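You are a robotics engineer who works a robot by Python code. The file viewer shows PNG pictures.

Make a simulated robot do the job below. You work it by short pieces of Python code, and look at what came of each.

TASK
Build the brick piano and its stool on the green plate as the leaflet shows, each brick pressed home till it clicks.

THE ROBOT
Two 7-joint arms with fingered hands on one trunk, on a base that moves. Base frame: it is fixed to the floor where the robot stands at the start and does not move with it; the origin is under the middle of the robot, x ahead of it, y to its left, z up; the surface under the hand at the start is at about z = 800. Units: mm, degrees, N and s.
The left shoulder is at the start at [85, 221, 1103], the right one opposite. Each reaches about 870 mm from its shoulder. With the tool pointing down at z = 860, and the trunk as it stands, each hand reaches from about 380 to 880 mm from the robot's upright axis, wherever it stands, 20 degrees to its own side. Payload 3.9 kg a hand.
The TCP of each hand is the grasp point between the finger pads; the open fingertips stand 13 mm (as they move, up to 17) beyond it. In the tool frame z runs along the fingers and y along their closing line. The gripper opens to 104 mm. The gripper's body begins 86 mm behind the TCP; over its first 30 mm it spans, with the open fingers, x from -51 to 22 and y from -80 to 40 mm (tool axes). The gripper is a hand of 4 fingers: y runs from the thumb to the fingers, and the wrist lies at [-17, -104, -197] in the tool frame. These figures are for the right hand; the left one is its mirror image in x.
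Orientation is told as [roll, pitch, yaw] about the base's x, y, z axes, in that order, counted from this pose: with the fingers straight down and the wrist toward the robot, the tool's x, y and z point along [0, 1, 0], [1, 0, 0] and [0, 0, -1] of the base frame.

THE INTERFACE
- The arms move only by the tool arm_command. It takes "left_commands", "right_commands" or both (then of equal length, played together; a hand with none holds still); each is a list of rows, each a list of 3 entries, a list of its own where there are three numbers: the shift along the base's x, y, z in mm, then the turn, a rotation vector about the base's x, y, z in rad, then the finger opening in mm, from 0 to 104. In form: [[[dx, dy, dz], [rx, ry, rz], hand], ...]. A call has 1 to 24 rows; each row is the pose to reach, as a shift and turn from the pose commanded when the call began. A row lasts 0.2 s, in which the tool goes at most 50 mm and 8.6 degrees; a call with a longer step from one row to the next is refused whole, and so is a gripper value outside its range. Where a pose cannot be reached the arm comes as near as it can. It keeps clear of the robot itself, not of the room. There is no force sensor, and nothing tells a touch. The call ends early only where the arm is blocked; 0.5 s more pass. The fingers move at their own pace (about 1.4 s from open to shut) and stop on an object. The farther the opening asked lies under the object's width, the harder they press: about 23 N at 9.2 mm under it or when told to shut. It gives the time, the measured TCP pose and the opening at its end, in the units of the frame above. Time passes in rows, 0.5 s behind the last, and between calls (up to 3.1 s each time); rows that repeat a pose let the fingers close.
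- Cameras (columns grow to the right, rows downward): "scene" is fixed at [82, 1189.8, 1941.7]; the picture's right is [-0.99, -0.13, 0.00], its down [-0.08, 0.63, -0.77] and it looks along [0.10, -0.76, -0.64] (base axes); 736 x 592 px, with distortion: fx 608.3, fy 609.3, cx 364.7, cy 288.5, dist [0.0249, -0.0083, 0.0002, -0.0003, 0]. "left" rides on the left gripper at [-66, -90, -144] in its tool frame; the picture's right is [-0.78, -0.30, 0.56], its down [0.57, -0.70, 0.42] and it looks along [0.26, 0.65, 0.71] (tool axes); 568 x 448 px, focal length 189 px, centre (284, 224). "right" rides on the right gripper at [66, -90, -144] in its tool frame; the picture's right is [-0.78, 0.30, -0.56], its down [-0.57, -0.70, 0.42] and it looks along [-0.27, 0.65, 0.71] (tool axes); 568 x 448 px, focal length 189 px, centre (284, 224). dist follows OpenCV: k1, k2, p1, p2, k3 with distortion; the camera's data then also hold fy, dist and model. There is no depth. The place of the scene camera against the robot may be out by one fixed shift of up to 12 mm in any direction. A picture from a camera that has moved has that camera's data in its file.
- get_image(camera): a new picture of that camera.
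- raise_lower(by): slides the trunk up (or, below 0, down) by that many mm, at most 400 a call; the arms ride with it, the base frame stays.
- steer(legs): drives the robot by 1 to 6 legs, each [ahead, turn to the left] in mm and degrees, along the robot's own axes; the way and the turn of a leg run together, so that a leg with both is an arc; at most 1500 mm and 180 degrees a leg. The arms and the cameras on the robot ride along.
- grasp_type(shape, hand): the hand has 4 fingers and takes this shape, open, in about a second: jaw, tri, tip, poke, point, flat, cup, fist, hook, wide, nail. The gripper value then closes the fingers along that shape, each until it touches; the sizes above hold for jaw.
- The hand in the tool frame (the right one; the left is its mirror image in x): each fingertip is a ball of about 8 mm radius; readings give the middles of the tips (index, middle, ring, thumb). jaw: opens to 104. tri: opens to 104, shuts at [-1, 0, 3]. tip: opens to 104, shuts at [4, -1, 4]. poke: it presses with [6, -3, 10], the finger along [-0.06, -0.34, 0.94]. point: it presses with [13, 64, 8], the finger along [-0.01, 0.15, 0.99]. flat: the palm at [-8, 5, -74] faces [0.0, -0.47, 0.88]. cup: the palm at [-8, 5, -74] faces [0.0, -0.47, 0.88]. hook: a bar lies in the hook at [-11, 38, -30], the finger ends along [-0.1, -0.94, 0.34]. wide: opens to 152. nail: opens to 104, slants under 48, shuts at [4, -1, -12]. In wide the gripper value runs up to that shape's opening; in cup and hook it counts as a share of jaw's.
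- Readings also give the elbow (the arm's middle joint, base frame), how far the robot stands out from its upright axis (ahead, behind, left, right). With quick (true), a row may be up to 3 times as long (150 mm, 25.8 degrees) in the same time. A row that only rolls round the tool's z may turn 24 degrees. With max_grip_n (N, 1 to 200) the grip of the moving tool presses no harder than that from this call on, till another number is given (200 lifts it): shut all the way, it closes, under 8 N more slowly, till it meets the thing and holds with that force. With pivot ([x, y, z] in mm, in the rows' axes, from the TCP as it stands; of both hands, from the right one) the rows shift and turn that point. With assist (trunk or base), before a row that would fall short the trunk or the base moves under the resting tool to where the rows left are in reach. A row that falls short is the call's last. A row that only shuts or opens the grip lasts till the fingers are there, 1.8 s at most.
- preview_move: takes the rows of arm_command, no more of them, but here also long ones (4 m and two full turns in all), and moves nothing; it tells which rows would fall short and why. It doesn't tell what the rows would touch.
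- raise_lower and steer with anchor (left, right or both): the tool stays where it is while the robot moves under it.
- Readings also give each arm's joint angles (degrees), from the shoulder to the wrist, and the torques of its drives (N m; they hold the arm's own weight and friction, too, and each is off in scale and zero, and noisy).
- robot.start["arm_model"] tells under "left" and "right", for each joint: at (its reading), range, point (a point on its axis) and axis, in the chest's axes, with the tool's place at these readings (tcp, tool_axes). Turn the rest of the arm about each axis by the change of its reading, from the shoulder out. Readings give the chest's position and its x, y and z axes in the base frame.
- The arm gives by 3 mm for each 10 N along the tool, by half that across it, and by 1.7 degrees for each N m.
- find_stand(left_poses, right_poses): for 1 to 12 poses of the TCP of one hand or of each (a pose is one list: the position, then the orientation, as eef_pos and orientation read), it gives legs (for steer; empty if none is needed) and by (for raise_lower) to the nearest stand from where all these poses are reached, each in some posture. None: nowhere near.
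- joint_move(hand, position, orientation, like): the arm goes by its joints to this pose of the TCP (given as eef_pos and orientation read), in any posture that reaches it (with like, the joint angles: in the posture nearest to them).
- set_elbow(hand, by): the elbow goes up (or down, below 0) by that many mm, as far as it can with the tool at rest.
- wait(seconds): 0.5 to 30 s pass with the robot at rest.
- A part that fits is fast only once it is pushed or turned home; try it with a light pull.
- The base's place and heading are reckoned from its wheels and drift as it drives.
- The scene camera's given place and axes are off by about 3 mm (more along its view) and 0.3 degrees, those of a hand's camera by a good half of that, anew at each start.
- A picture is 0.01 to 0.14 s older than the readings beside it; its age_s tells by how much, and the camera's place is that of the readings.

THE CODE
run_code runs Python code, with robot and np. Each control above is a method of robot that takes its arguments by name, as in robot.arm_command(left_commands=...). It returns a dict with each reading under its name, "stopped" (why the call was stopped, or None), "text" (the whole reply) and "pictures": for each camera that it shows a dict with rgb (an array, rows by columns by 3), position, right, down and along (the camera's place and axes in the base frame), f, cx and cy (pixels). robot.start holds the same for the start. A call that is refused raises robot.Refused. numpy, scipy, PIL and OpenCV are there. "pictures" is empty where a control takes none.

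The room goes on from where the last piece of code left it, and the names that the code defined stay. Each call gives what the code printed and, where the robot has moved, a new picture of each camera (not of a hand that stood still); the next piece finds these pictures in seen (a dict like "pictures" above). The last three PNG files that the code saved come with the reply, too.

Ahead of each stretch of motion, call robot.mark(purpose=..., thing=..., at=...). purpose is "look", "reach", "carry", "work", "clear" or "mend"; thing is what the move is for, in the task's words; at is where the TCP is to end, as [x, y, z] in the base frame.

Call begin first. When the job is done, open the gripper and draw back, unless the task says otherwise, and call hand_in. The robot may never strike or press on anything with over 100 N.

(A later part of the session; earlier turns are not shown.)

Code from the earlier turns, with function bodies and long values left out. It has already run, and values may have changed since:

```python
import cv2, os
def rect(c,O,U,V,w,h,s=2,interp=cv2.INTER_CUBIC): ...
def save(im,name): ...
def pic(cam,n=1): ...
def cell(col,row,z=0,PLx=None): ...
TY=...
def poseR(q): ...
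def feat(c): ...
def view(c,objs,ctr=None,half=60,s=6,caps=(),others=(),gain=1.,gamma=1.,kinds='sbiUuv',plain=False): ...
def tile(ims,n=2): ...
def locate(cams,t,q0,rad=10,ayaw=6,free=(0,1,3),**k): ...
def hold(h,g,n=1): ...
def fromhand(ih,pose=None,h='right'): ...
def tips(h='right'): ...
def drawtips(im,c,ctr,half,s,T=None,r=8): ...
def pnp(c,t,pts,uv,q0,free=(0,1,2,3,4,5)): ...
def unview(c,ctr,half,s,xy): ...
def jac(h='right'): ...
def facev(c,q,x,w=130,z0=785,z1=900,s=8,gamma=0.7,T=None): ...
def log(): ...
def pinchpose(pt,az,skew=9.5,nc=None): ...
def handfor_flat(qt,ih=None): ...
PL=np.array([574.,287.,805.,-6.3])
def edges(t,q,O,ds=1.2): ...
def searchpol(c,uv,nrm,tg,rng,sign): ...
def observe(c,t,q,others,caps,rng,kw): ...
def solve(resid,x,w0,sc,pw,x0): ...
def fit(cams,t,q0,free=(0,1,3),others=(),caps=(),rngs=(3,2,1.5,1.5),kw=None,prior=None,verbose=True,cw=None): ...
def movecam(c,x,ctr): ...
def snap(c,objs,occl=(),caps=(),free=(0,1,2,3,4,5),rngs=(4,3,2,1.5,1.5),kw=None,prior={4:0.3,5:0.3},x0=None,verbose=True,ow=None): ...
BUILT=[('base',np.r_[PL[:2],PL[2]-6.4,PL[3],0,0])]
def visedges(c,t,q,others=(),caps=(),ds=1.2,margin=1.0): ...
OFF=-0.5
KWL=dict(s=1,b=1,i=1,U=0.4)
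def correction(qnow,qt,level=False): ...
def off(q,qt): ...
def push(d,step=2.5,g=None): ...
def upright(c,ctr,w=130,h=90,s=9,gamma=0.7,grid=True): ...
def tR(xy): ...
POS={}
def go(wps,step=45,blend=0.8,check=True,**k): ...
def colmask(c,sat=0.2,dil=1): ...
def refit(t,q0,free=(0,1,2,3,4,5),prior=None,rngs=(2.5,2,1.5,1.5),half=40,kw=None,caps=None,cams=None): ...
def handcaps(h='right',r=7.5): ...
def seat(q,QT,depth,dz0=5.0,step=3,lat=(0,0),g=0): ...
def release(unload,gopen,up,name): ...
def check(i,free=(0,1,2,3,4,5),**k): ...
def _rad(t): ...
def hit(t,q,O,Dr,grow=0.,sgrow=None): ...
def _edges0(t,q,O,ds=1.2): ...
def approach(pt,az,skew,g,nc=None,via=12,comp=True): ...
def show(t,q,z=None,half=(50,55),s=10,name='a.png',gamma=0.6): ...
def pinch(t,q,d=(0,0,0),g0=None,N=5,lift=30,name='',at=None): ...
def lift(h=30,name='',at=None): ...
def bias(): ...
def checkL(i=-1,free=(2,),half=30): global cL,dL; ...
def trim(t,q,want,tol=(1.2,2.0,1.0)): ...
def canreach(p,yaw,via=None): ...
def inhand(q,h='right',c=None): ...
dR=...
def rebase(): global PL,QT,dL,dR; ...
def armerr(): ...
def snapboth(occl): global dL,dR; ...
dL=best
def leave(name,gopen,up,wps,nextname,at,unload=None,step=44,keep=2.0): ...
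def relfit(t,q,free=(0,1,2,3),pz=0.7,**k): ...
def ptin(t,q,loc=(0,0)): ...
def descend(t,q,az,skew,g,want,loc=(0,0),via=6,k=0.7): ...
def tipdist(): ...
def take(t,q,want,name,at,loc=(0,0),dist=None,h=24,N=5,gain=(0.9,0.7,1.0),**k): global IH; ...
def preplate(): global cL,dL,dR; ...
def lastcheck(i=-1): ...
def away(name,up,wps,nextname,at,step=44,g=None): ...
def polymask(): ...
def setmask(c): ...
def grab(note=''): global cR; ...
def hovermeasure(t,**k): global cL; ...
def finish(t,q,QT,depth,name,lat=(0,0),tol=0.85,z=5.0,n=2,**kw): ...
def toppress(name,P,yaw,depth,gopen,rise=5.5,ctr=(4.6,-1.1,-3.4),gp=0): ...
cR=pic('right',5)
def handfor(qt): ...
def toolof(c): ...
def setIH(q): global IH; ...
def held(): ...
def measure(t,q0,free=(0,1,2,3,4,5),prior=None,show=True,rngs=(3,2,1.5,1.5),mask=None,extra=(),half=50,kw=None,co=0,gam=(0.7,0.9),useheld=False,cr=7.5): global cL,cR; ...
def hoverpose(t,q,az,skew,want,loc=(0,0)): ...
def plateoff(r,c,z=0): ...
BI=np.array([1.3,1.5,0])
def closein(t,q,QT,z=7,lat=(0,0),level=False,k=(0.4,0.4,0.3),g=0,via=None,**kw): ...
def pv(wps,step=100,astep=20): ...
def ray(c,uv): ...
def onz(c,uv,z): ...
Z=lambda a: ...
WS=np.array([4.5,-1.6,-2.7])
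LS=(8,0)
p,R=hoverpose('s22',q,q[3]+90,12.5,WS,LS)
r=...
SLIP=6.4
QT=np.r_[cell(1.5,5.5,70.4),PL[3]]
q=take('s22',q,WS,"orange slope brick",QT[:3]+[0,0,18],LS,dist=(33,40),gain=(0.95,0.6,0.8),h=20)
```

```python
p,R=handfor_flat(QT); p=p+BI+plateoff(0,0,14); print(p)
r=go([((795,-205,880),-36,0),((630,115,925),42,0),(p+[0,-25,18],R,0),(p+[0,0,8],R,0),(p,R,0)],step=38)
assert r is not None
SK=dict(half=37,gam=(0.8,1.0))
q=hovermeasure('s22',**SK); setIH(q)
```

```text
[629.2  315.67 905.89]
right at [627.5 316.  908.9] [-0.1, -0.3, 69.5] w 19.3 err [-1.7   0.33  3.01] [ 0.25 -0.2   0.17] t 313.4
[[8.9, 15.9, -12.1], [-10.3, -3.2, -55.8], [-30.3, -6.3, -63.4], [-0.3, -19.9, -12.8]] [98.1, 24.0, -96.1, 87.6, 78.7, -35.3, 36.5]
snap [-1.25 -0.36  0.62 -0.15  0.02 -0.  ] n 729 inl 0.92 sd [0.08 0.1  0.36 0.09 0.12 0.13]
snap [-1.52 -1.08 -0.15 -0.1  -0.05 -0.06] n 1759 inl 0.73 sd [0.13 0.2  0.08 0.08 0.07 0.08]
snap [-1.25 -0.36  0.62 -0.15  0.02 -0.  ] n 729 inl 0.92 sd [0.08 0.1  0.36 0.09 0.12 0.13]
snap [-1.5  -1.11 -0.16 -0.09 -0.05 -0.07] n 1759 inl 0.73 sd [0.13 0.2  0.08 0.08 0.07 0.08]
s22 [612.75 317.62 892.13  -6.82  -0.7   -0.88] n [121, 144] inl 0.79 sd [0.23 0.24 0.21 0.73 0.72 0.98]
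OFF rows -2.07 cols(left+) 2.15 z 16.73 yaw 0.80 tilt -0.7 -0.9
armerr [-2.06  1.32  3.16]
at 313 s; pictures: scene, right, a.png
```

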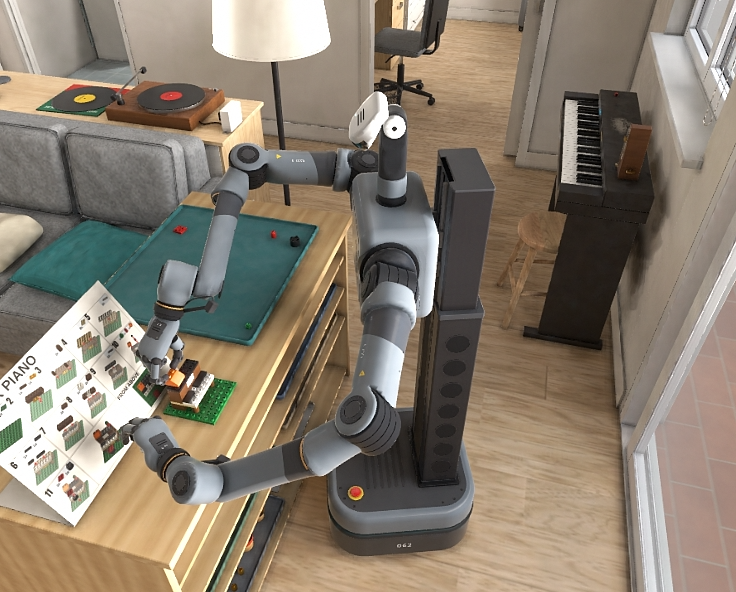

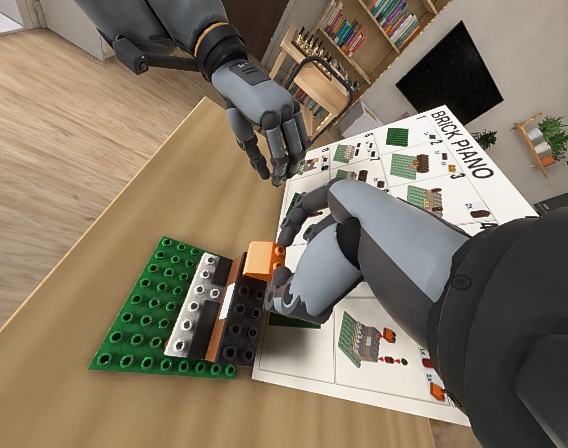

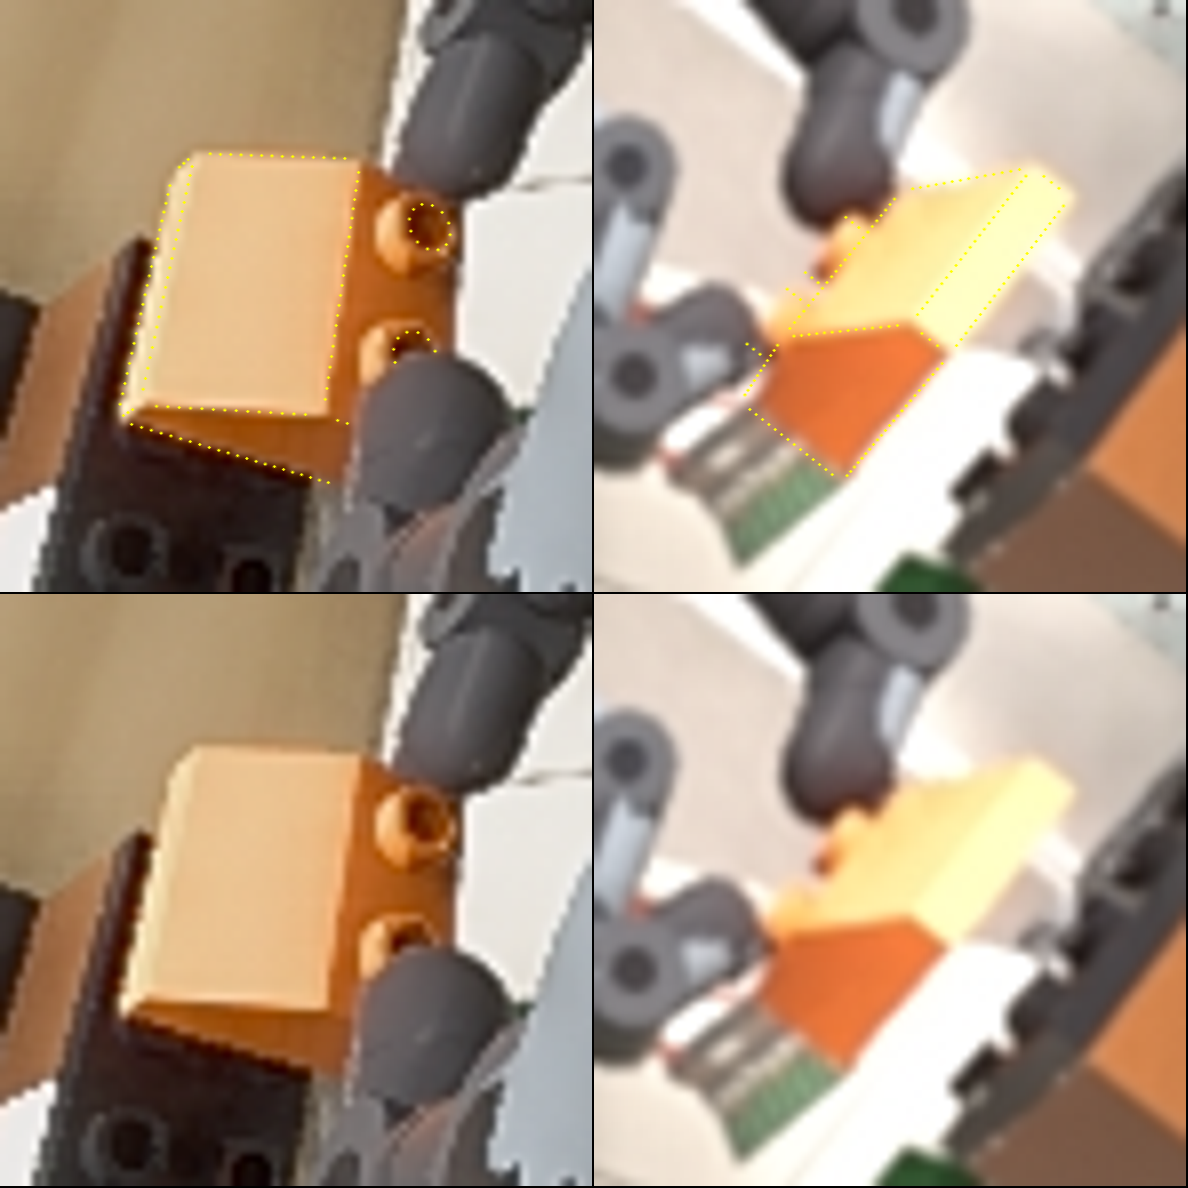

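```python
import inspect
q2=measure('s22',q,**SK); off(q2,QT)
save(cR['rgb'],'b.png')
```

```text
snap [-1.25 -0.35  0.59 -0.14  0.02 -0.01] n 728 inl 0.92 sd [0.08 0.1  0.36 0.09 0.12 0.13]
snap [-1.53 -1.06 -0.14 -0.09 -0.04 -0.06] n 1760 inl 0.74 sd [0.13 0.2  0.08 0.08 0.07 0.08]
s22 [612.73 317.61 892.16  -6.85  -0.69  -0.93] n [121, 144] inl 0.79 sd [0.23 0.23 0.21 0.73 0.72 0.97]
OFF rows -2.09 cols(left+) 2.13 z 16.76 yaw 0.77 tilt -0.7 -0.9
at 313 s; pictures: a.png, b.png
```

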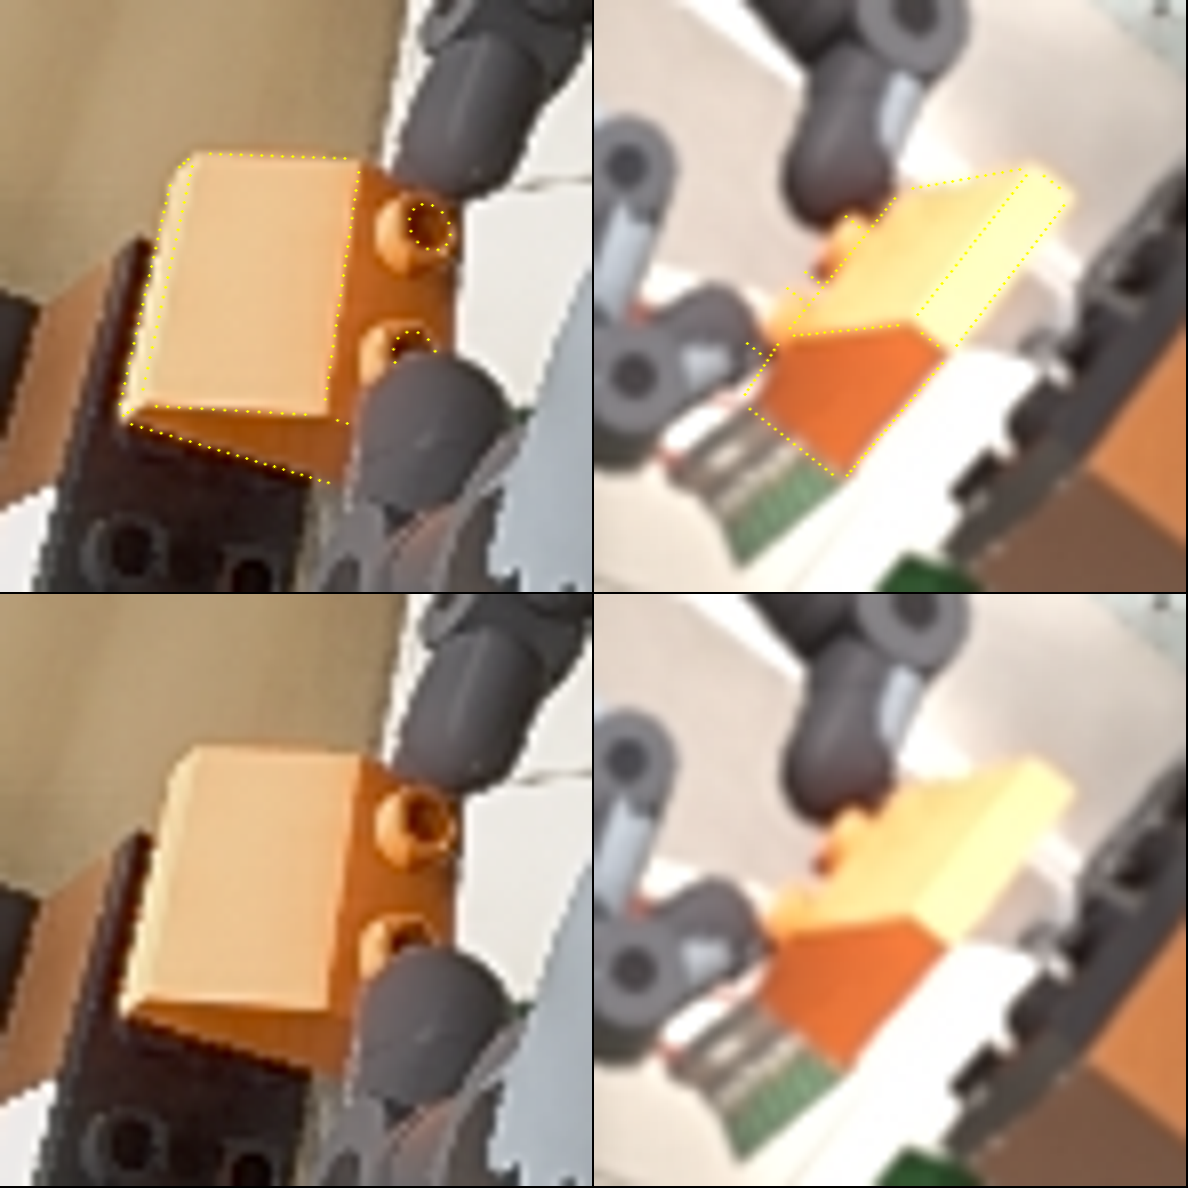

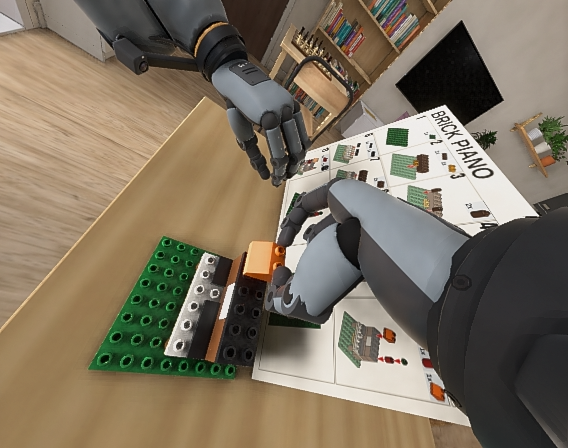

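```python
q=q2
robot.mark(purpose="carry",thing="orange slope brick",at=[629,314,898])
q,d=closein('s22',q,QT,z=6,k=(0.5,0.5,0.3),**SK)
```

```text
right at [629.1 314.2 897.7] [-0.1, -0.1, 68.5] w 19.3 err [-0.84  0.46  1.63] [ 0.06 -0.13 -0.06] t 314.5
snap [-0.79 -0.54 -0.68 -0.11 -0.01 -0.01] n 707 inl 0.91 sd [0.08 0.09 0.34 0.08 0.12 0.13]
snap [-1.44 -1.16 -0.16 -0.09 -0.05 -0.08] n 1734 inl 0.73 sd [0.13 0.2  0.08 0.08 0.07 0.08]
s22 [615.17 314.2  880.09  -7.93  -0.62  -3.13] n [125, 137] inl 0.75 sd [0.23 0.24 0.2  0.75 0.75 0.91]
OFF rows 0.78 cols(left+) -0.92 z 4.69 yaw -0.31 tilt -0.6 -3.1
armerr [-1.06  0.15  1.96]
at 315 s; pictures: scene, right, a.png
```

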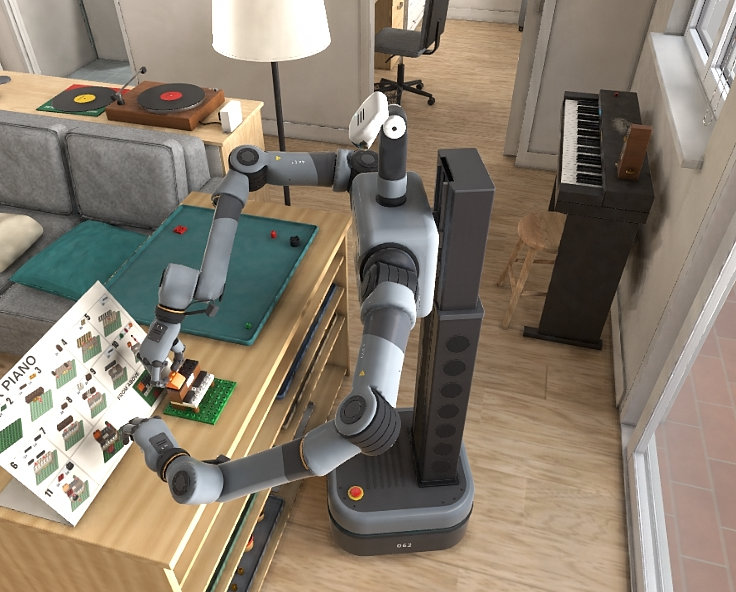

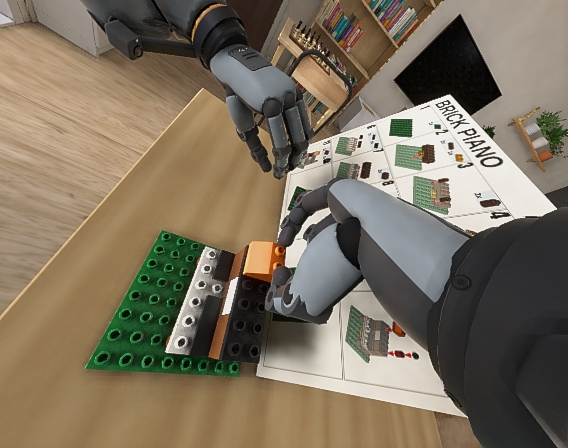

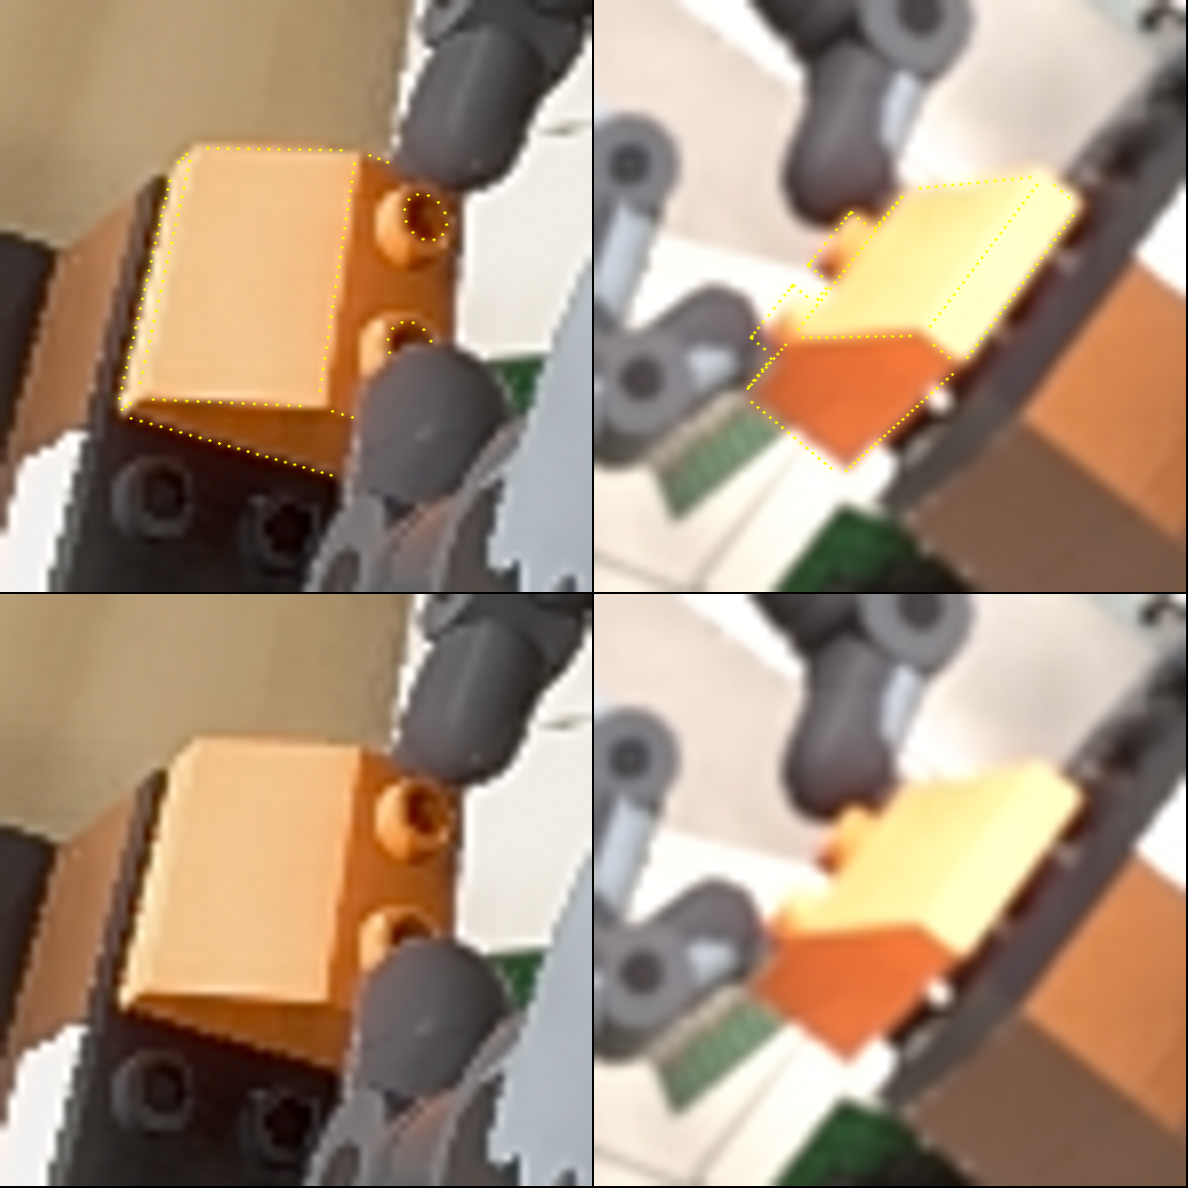

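```python
q=finish('s22',q,QT,16,"orange slope brick",**SK)
```

```text
right at [629.1 313.4 897.6] [-0.1, 0.0, 69.0] w 19.3 err [-0.18 -1.43  1.53] [-0.04 -0.09  0.13] t 315.0
snap [-1.4  -0.4   0.18 -0.06  0.01  0.01] n 697 inl 0.91 sd [0.08 0.09 0.36 0.08 0.12 0.13]
snap [-1.41 -1.11 -0.08 -0.1  -0.04 -0.05] n 1705 inl 0.73 sd [0.13 0.2  0.08 0.08 0.07 0.09]
s22 [614.07 314.5  879.91  -7.39  -0.41  -2.37] n [123, 138] inl 0.73 sd [0.24 0.25 0.21 0.77 0.76 0.95]
OFF rows -0.35 cols(left+) -0.77 z 4.51 yaw 0.24 tilt -0.4 -2.4
armerr [-0.76 -1.04  1.29]
right at [629.3 317.1 890.9] [-0.2, -0.9, 68.8] w 21.9 err [-0.42  1.61 15.34] [ 0.77 -0.51  0.16] t 316.9
[[9.6, 15.4, -12.8], [-10.3, -3.2, -55.8], [-30.3, -6.3, -63.4], [-0.2, -18.3, -13.9]] [7.65, 0.04, 1.31, -0.4, 0.29, -0.57, -0.14]
snap [-1.38 -0.88 -0.26 -0.57 -0.03 -0.03] n 701 inl 0.90 sd [0.07 0.09 0.34 0.08 0.12 0.13]
snap [-1.48 -2.39 -1.21 -0.45 -0.02 -0.11] n 1708 inl 0.74 sd [0.13 0.19 0.08 0.08 0.07 0.09]
s22 [614.92 315.27 876.12  -7.29  -0.98   2.69] n [137, 147] inl 0.75 sd [0.24 0.24 0.22 0.73 0.82 1.06]
OFF rows 0.40 cols(left+) 0.10 z 0.72 yaw 0.33 tilt -1.0 2.7
at 317 s; pictures: scene, right, a.png
```

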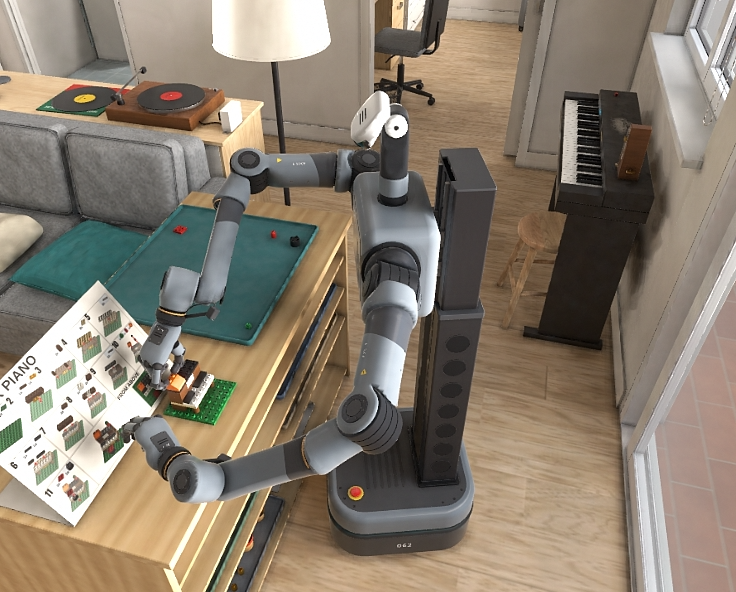

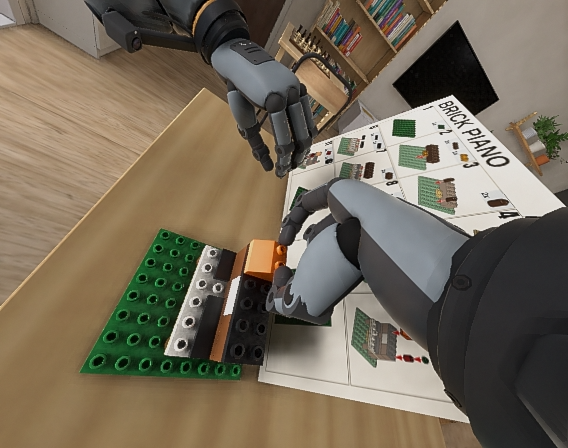

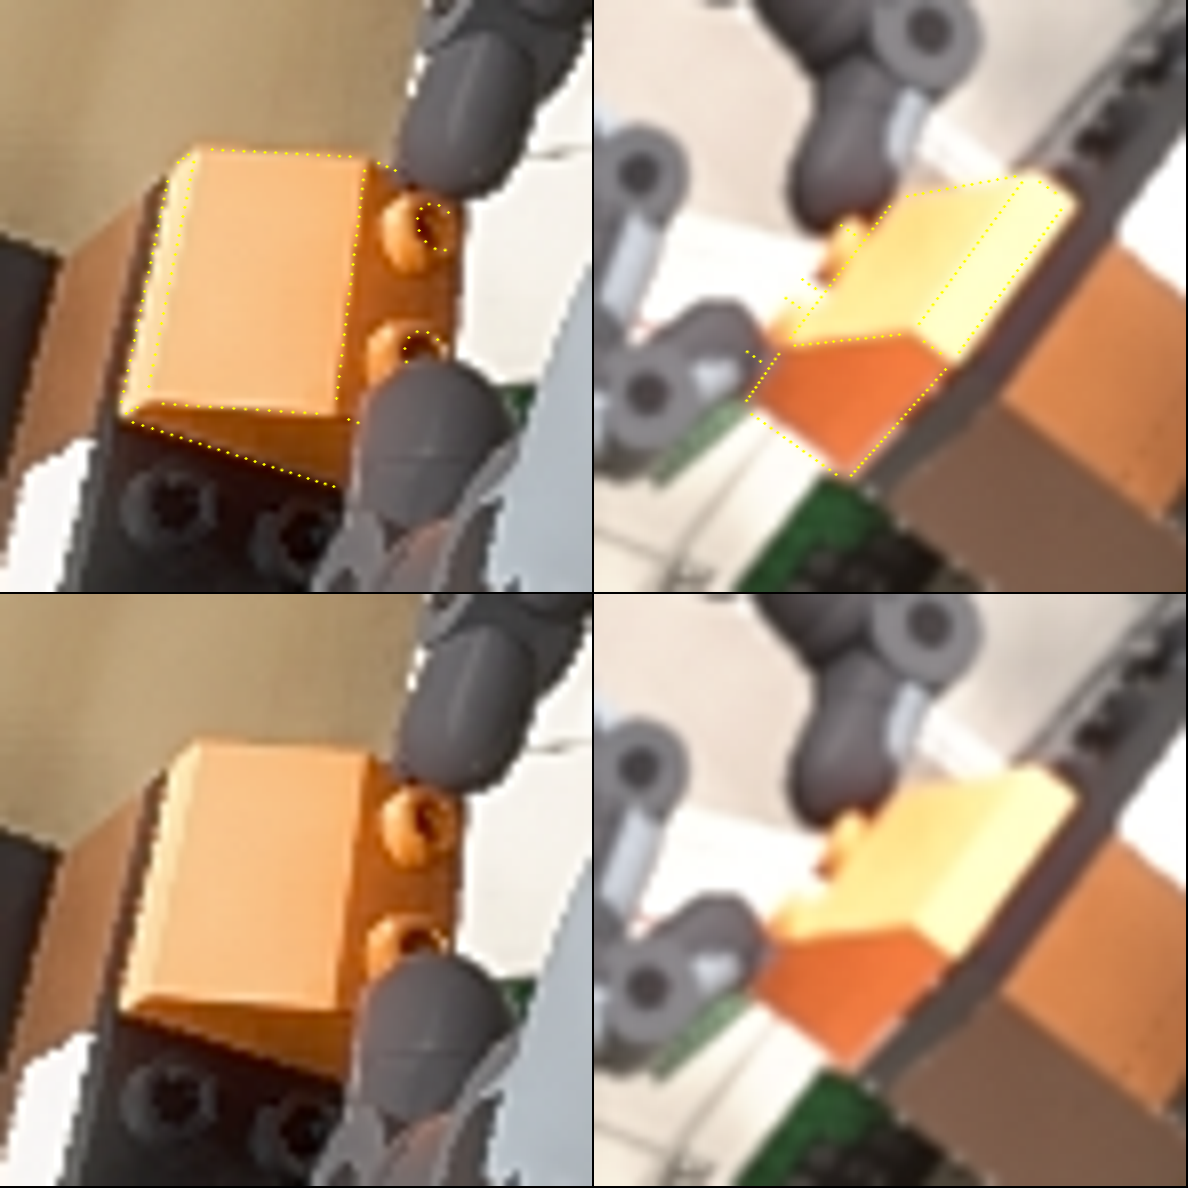

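```python
cL=pic('left',4)
a=upright(dL,QT[:3]+[0,0,3],w=70,h=50,s=16,gamma=0.6)
# draw expected edges
def drawbox(im,t,q,col=(0,255,255)):
    M=poseR(np.r_[q[:4],0,0] if len(q)<6 else q); nx,ny,h=TY[t][1],TY[t][2],TY[t][3]
    for sx in (-1,1):
        for sy in (-1,1):
            for z in (0,):
                P=q[:3]+M@[sx*(nx*8-0.1),sy*(ny*8-0.1),z]; u=upright.fw(P); cv2.circle(im,tuple(np.round(u).astype(int)),3,col,-1)
    return im
a=np.ascontiguousarray(a); drawbox(a,'s22',QT)
save(a,'a.png')
print(dL['x'], dL['position'])
qq=fit([dL],'s22',np.r_[QT,0,0],free=(2,4,5),others=BUILT,kw=KWL,caps=handcaps(),rngs=(3,2,1.5,1.5)); off(qq,QT)
qq=fit([dR],'s22',np.r_[QT,0,0],free=(2,4,5),others=BUILT,caps=handcaps(),rngs=(3,2,1.5,1.5)); off(qq,QT)
```

```text
[-1.48 -2.39 -1.21 -0.45 -0.02 -0.11] [455.77 502.63 895.47]
s22 [614.51 315.22 875.81  -7.62  -0.54  -0.33] n [148] inl 0.71 sd [0.21 0.73 0.86]
OFF rows 0.00 cols(left+) 0.00 z 0.41 yaw 0.00 tilt -0.5 -0.3
s22 [614.51 315.22 876.31  -7.62  -1.03   3.63] n [138] inl 0.91 sd [0.9  2.11 2.01]
OFF rows 0.00 cols(left+) 0.00 z 0.91 yaw 0.00 tilt -1.0 3.6
at 317 s; pictures: a.png
```

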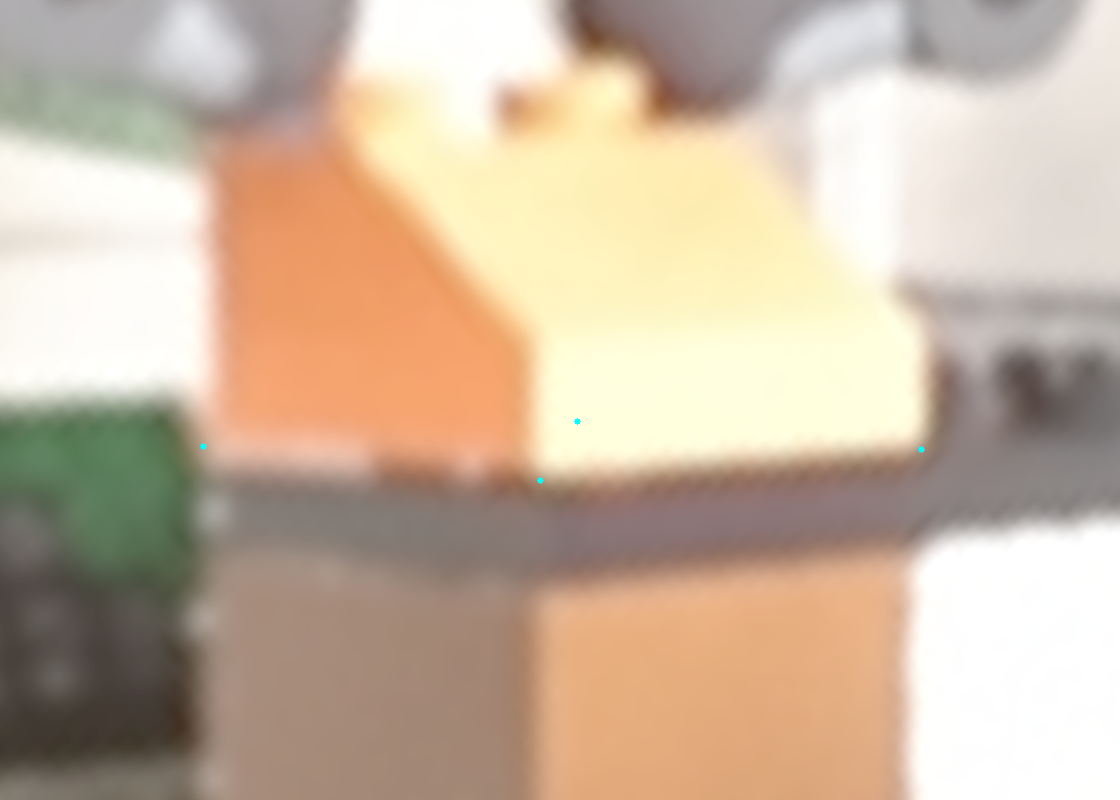

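```python
qf=np.r_[QT,0,0]
a=[view(dR,[('s22',qf)],half=30,s=10,gamma=0.8,kinds='sbih',others=BUILT),view(dL,[('s22',qf)],half=30,s=10,kinds='sbiU',others=BUILT,gamma=1.0)]
b=[view(dR,[('s22',q)],ctr=qf[:3]+[0,0,9.6],half=30,s=10,gamma=0.8,kinds='sbih',others=BUILT),view(dL,[('s22',q)],ctr=qf[:3]+[0,0,9.6],half=30,s=10,kinds='sbiU',others=BUILT,gamma=1.0)]
save(tile(a+b),'a.png')
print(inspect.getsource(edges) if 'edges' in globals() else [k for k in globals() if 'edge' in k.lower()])
```

```text
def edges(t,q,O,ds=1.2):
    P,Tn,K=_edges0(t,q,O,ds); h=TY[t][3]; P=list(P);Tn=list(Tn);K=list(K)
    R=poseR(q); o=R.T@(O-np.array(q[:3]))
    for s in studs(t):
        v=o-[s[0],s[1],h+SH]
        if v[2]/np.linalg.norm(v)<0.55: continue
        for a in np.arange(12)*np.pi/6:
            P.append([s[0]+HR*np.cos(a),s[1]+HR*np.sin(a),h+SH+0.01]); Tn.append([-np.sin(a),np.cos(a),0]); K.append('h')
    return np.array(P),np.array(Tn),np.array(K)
at 317 s; pictures: a.png
```

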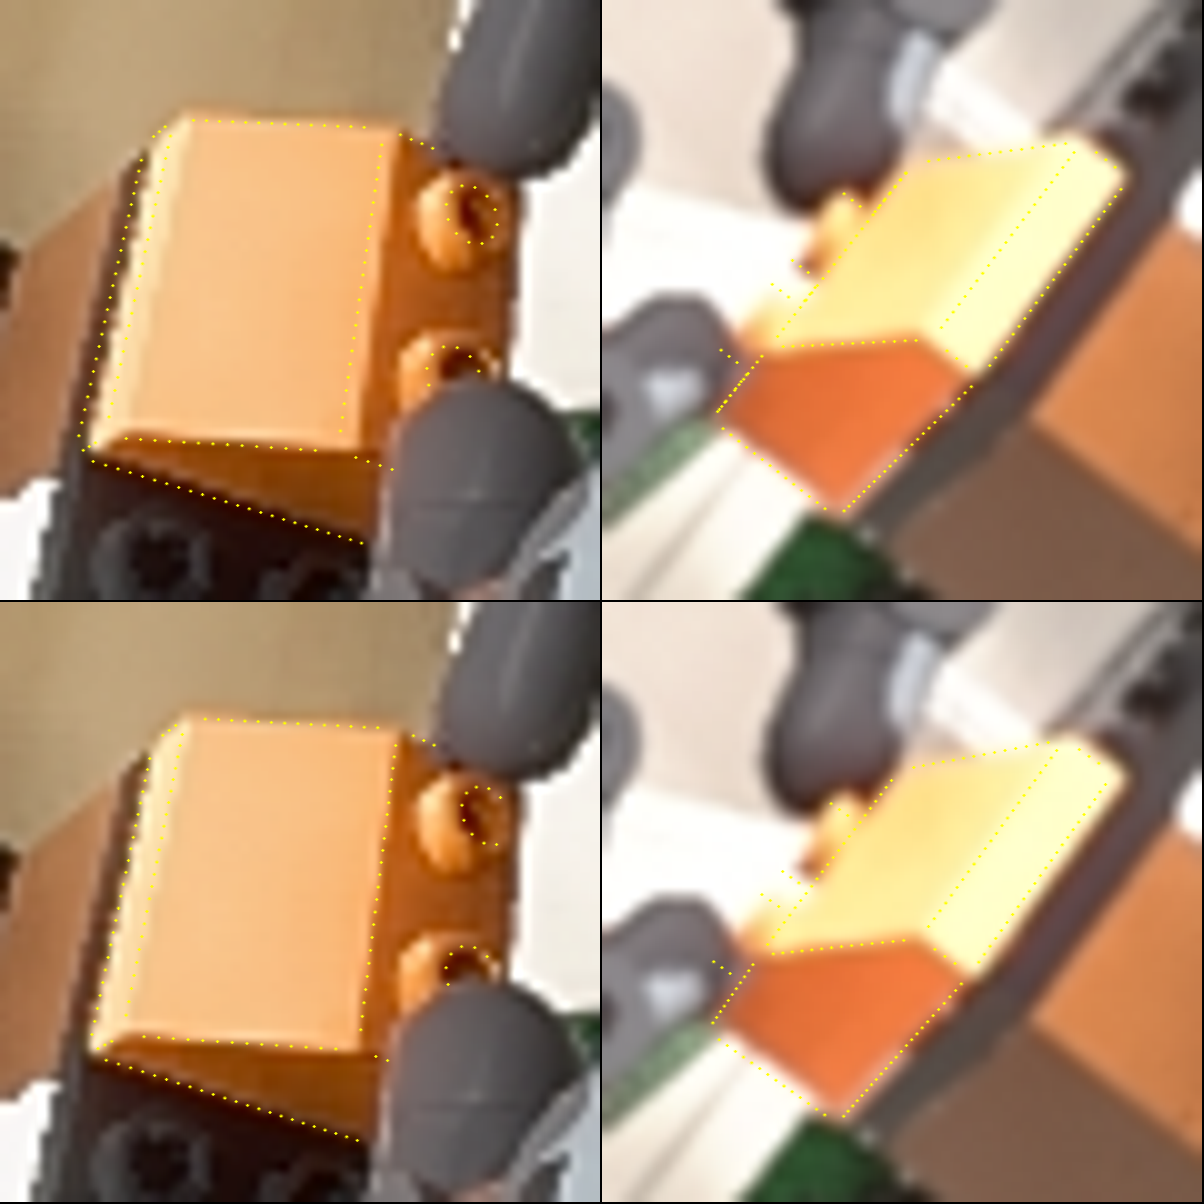

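```python
old=(dict(dR),dict(dL))
push(4.5)
q=measure('s22',np.r_[QT,0,0],**SK); off(q,QT)
cL=pic('left',4); dL2=dict(dL); dL2['rgb']=cL['rgb']
a=upright(old[1],QT[:3]+[0,0,3],w=70,h=40,s=14,gamma=0.7); b=upright(dL2,QT[:3]+[0,0,3],w=70,h=40,s=14,gamma=0.7)
save(np.vstack([a,b]),'b.png')
qq=fit([dL],'s22',np.r_[QT,0,0],free=(2,4,5),others=BUILT,kw=KWL,caps=handcaps(),rngs=(3,2,1.5,1.5)); off(qq,QT)
```

```text
right at [627.2 315.8 890.9] [-0.1, -1.0, 69.0] w 23.0 err [-2.52  0.31 19.84] [ 0.9  -0.45  0.37] t 317.6
[[9.6, 15.4, -12.8], [-10.3, -3.2, -55.8], [-30.3, -6.3, -63.4], [-1.5, -18.9, -15.1]] [4.75, -1.55, -1.57, 0.93, 0.82, -0.78, -0.16] [ 0.48  0.18  0.44 -0.11 -0.07  0.09  0.01]
snap [ 0.11 -1.87  0.29 -0.58  0.02  0.01] n 704 inl 0.91 sd [0.07 0.09 0.33 0.08 0.12 0.13]
snap [-1.62 -2.14 -0.98 -0.46  0.04 -0.13] n 1718 inl 0.77 sd [0.13 0.2  0.08 0.08 0.07 0.09]
s22 [614.85 315.18 875.68  -7.36  -1.24   0.74] n [138, 136] inl 0.73 sd [0.24 0.25 0.21 0.74 0.78 0.96]
OFF rows 0.34 cols(left+) 0.01 z 0.28 yaw 0.26 tilt -1.2 0.7
s22 [614.51 315.22 875.33  -7.62  -0.82  -1.58] n [160] inl 0.78 sd [0.2  0.7  0.84]
OFF rows 0.00 cols(left+) 0.00 z -0.07 yaw 0.00 tilt -0.8 -1.6
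at 318 s; pictures: scene, a.png, b.png
```

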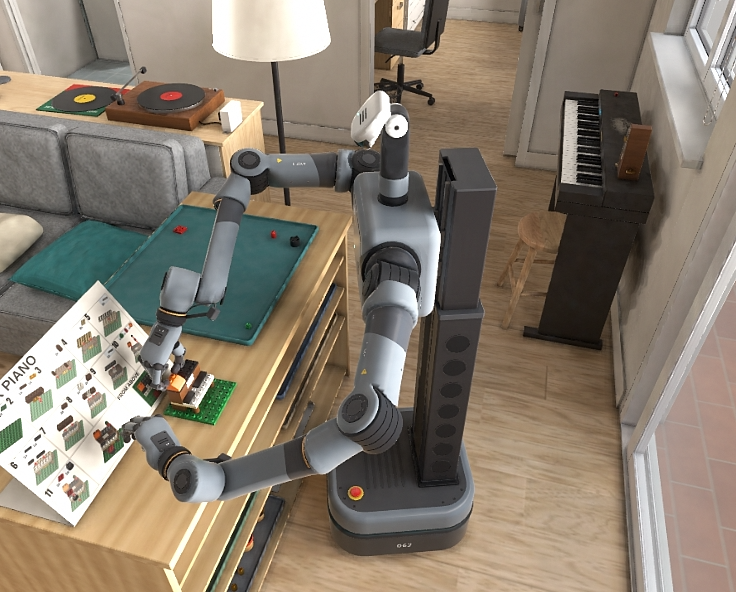

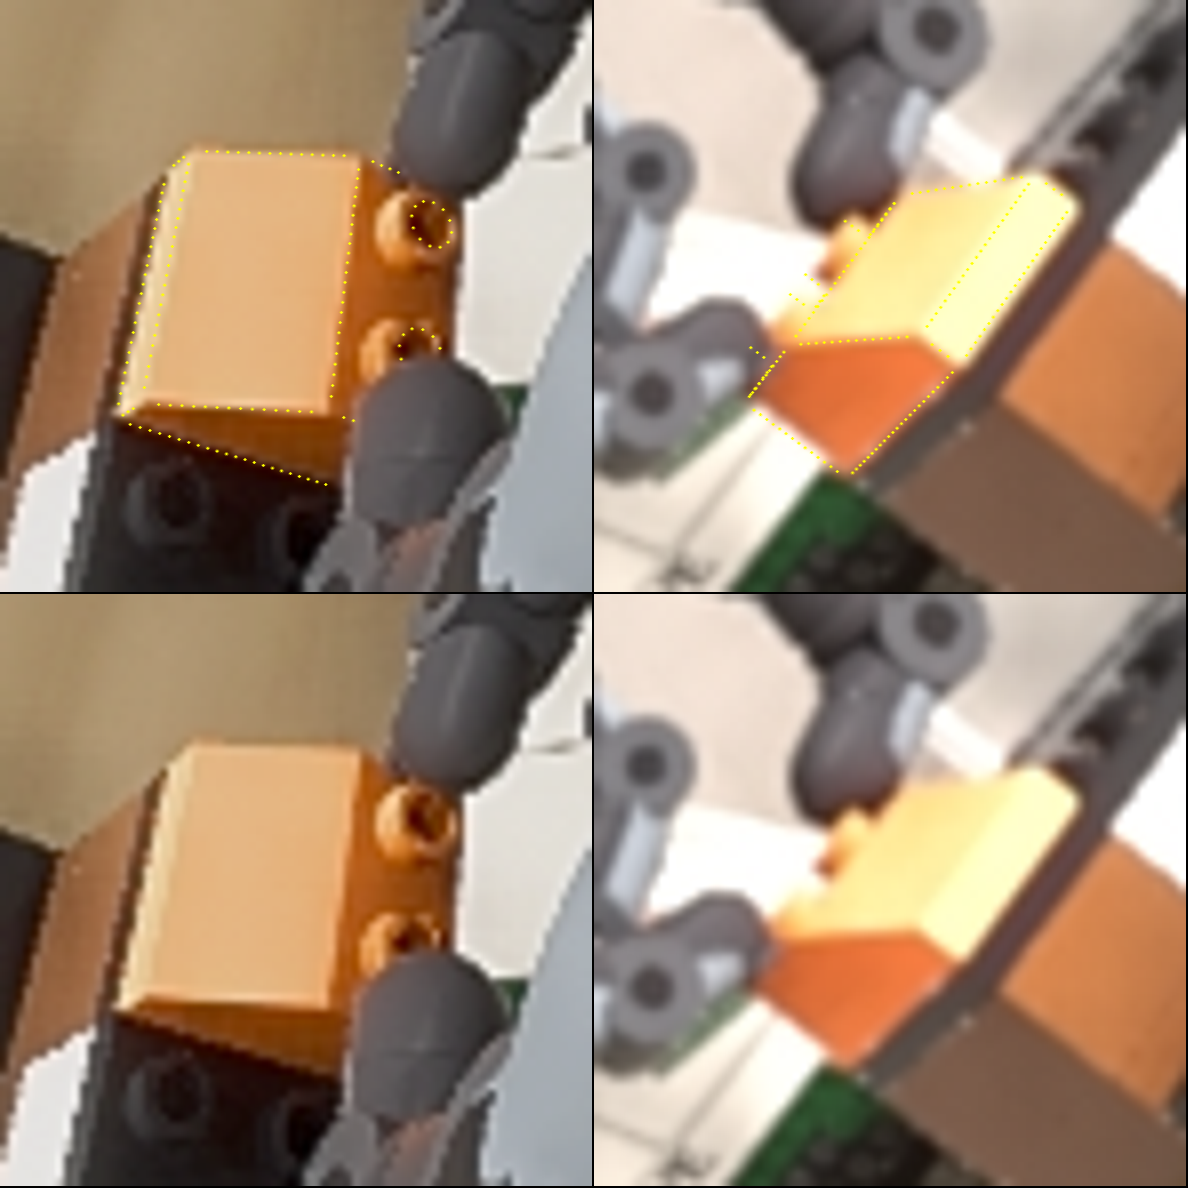

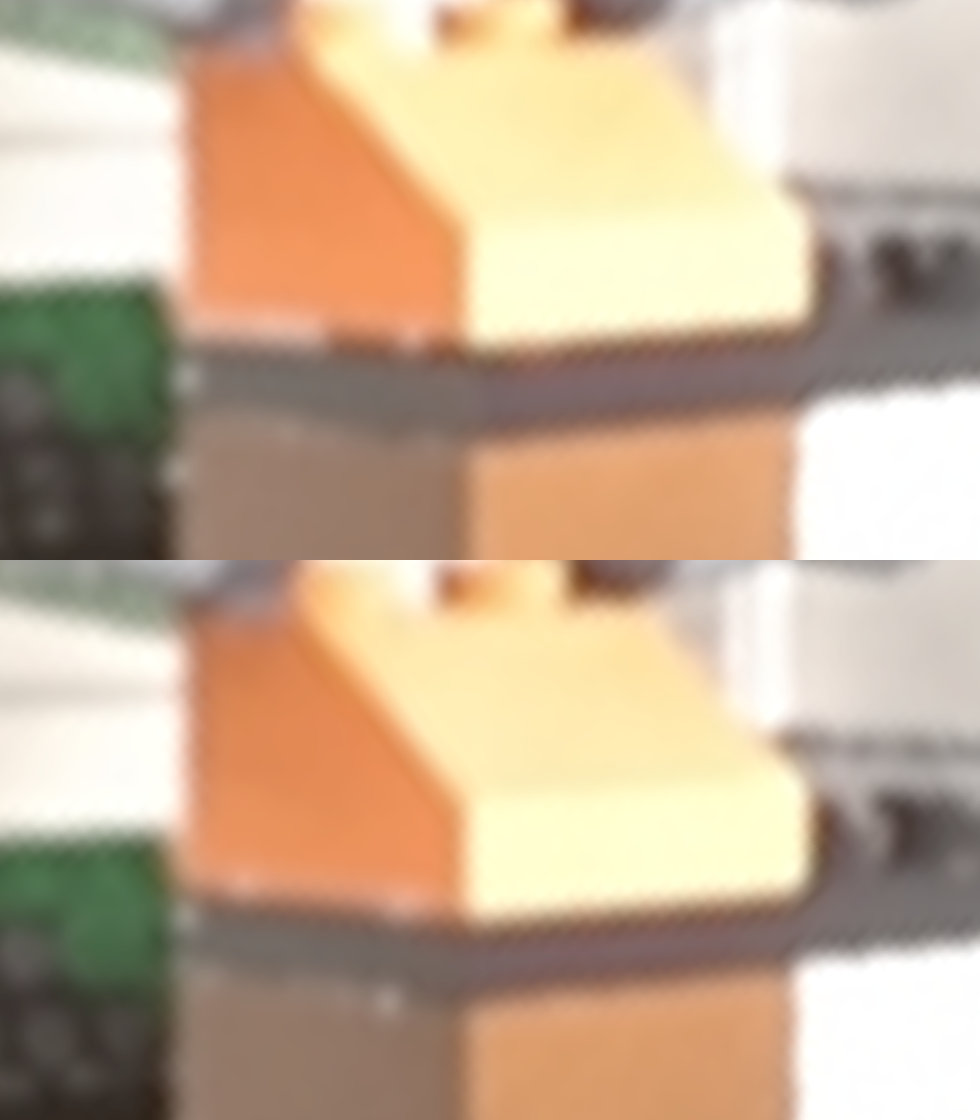

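```python
def band(c,O,U,w,z0=-12,z1=8,s=10):
    c2=dict(c); c2['cx']=c['cx']+OFF; c2['cy']=c['cy']+OFF
    return rect(c2,np.array(O)+[0,0,z1],np.array(U),np.array([0,0,-1.]),w,z1-z0,s,cv2.INTER_CUBIC)
M=poseR(np.r_[QT,0,0])
cL=pic('left',6); dL2=dict(dL); dL2['rgb']=cL['rgb']
ims=[]
for d_ in (old[1],dL2):
    s1=band(d_,QT[:3]+M@[16,16,0],M@[-1,0,0],32); s2=band(d_,QT[:3]+M@[-16,16,0],M@[0,-1,0],32)
    ims.append(np.hstack([s1,s2]))
    for nm,im in (('side',s1),('front',s2)):
        out=[]
        for x0 in range(30,290,52):
            pr=im[:,x0:x0+52].astype(float).mean(1); r=((pr[:,0]-pr[:,2]) if nm=='side' else pr[:,1])
            hi=r[20:45].mean(); lo=r[105:120].mean(); 
            i=np.where(r[45:115]<(hi+lo)/2)[0][0]+45; zt=8-(i-1+(r[i-1]-(hi+lo)/2)/(r[i-1]-r[i]))/10
            r=pr[:,0]; lo=r[105:120].mean(); hi=r[175:195].mean()
            i=np.where(r[115:]>(hi+lo)/2)[0][0]+115; zb=8-i/10
            out.append((round(zt,2),round(zb,2)))
        print(nm,[tuple(map(float,o)) for o in out])
save(cv2.resize(np.vstack(ims),None,fx=1.8,fy=1.8),'a.png')
qq=fit([dR],'s22',np.r_[QT,0,0],free=(2,4,5),others=BUILT,caps=handcaps(),rngs=(3,2,1.5,1.5)); off(qq,QT)
```

```text
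side [(-0.07, -6.3), (0.23, -5.8), (0.28, -6.0), (0.13, -6.5), (0.37, -6.2)]
front [(0.22, -6.4), (0.29, -6.3), (0.31, -6.3), (0.31, -6.4), (0.31, -6.3)]
side [(-0.29, -6.0), (-0.27, -6.4), (-0.27, -5.8), (-0.14, -5.7), (-0.16, -6.2)]
front [(-0.56, -6.1), (-0.55, -6.1), (-0.57, -6.2), (-0.56, -6.2), (-0.56, -6.2)]
s22 [614.51 315.22 876.08  -7.62  -0.25   0.34] n [125] inl 0.87 sd [0.89 1.76 2.02]
OFF rows 0.00 cols(left+) 0.00 z 0.68 yaw 0.00 tilt -0.2 0.3
at 318 s; pictures: a.png
```

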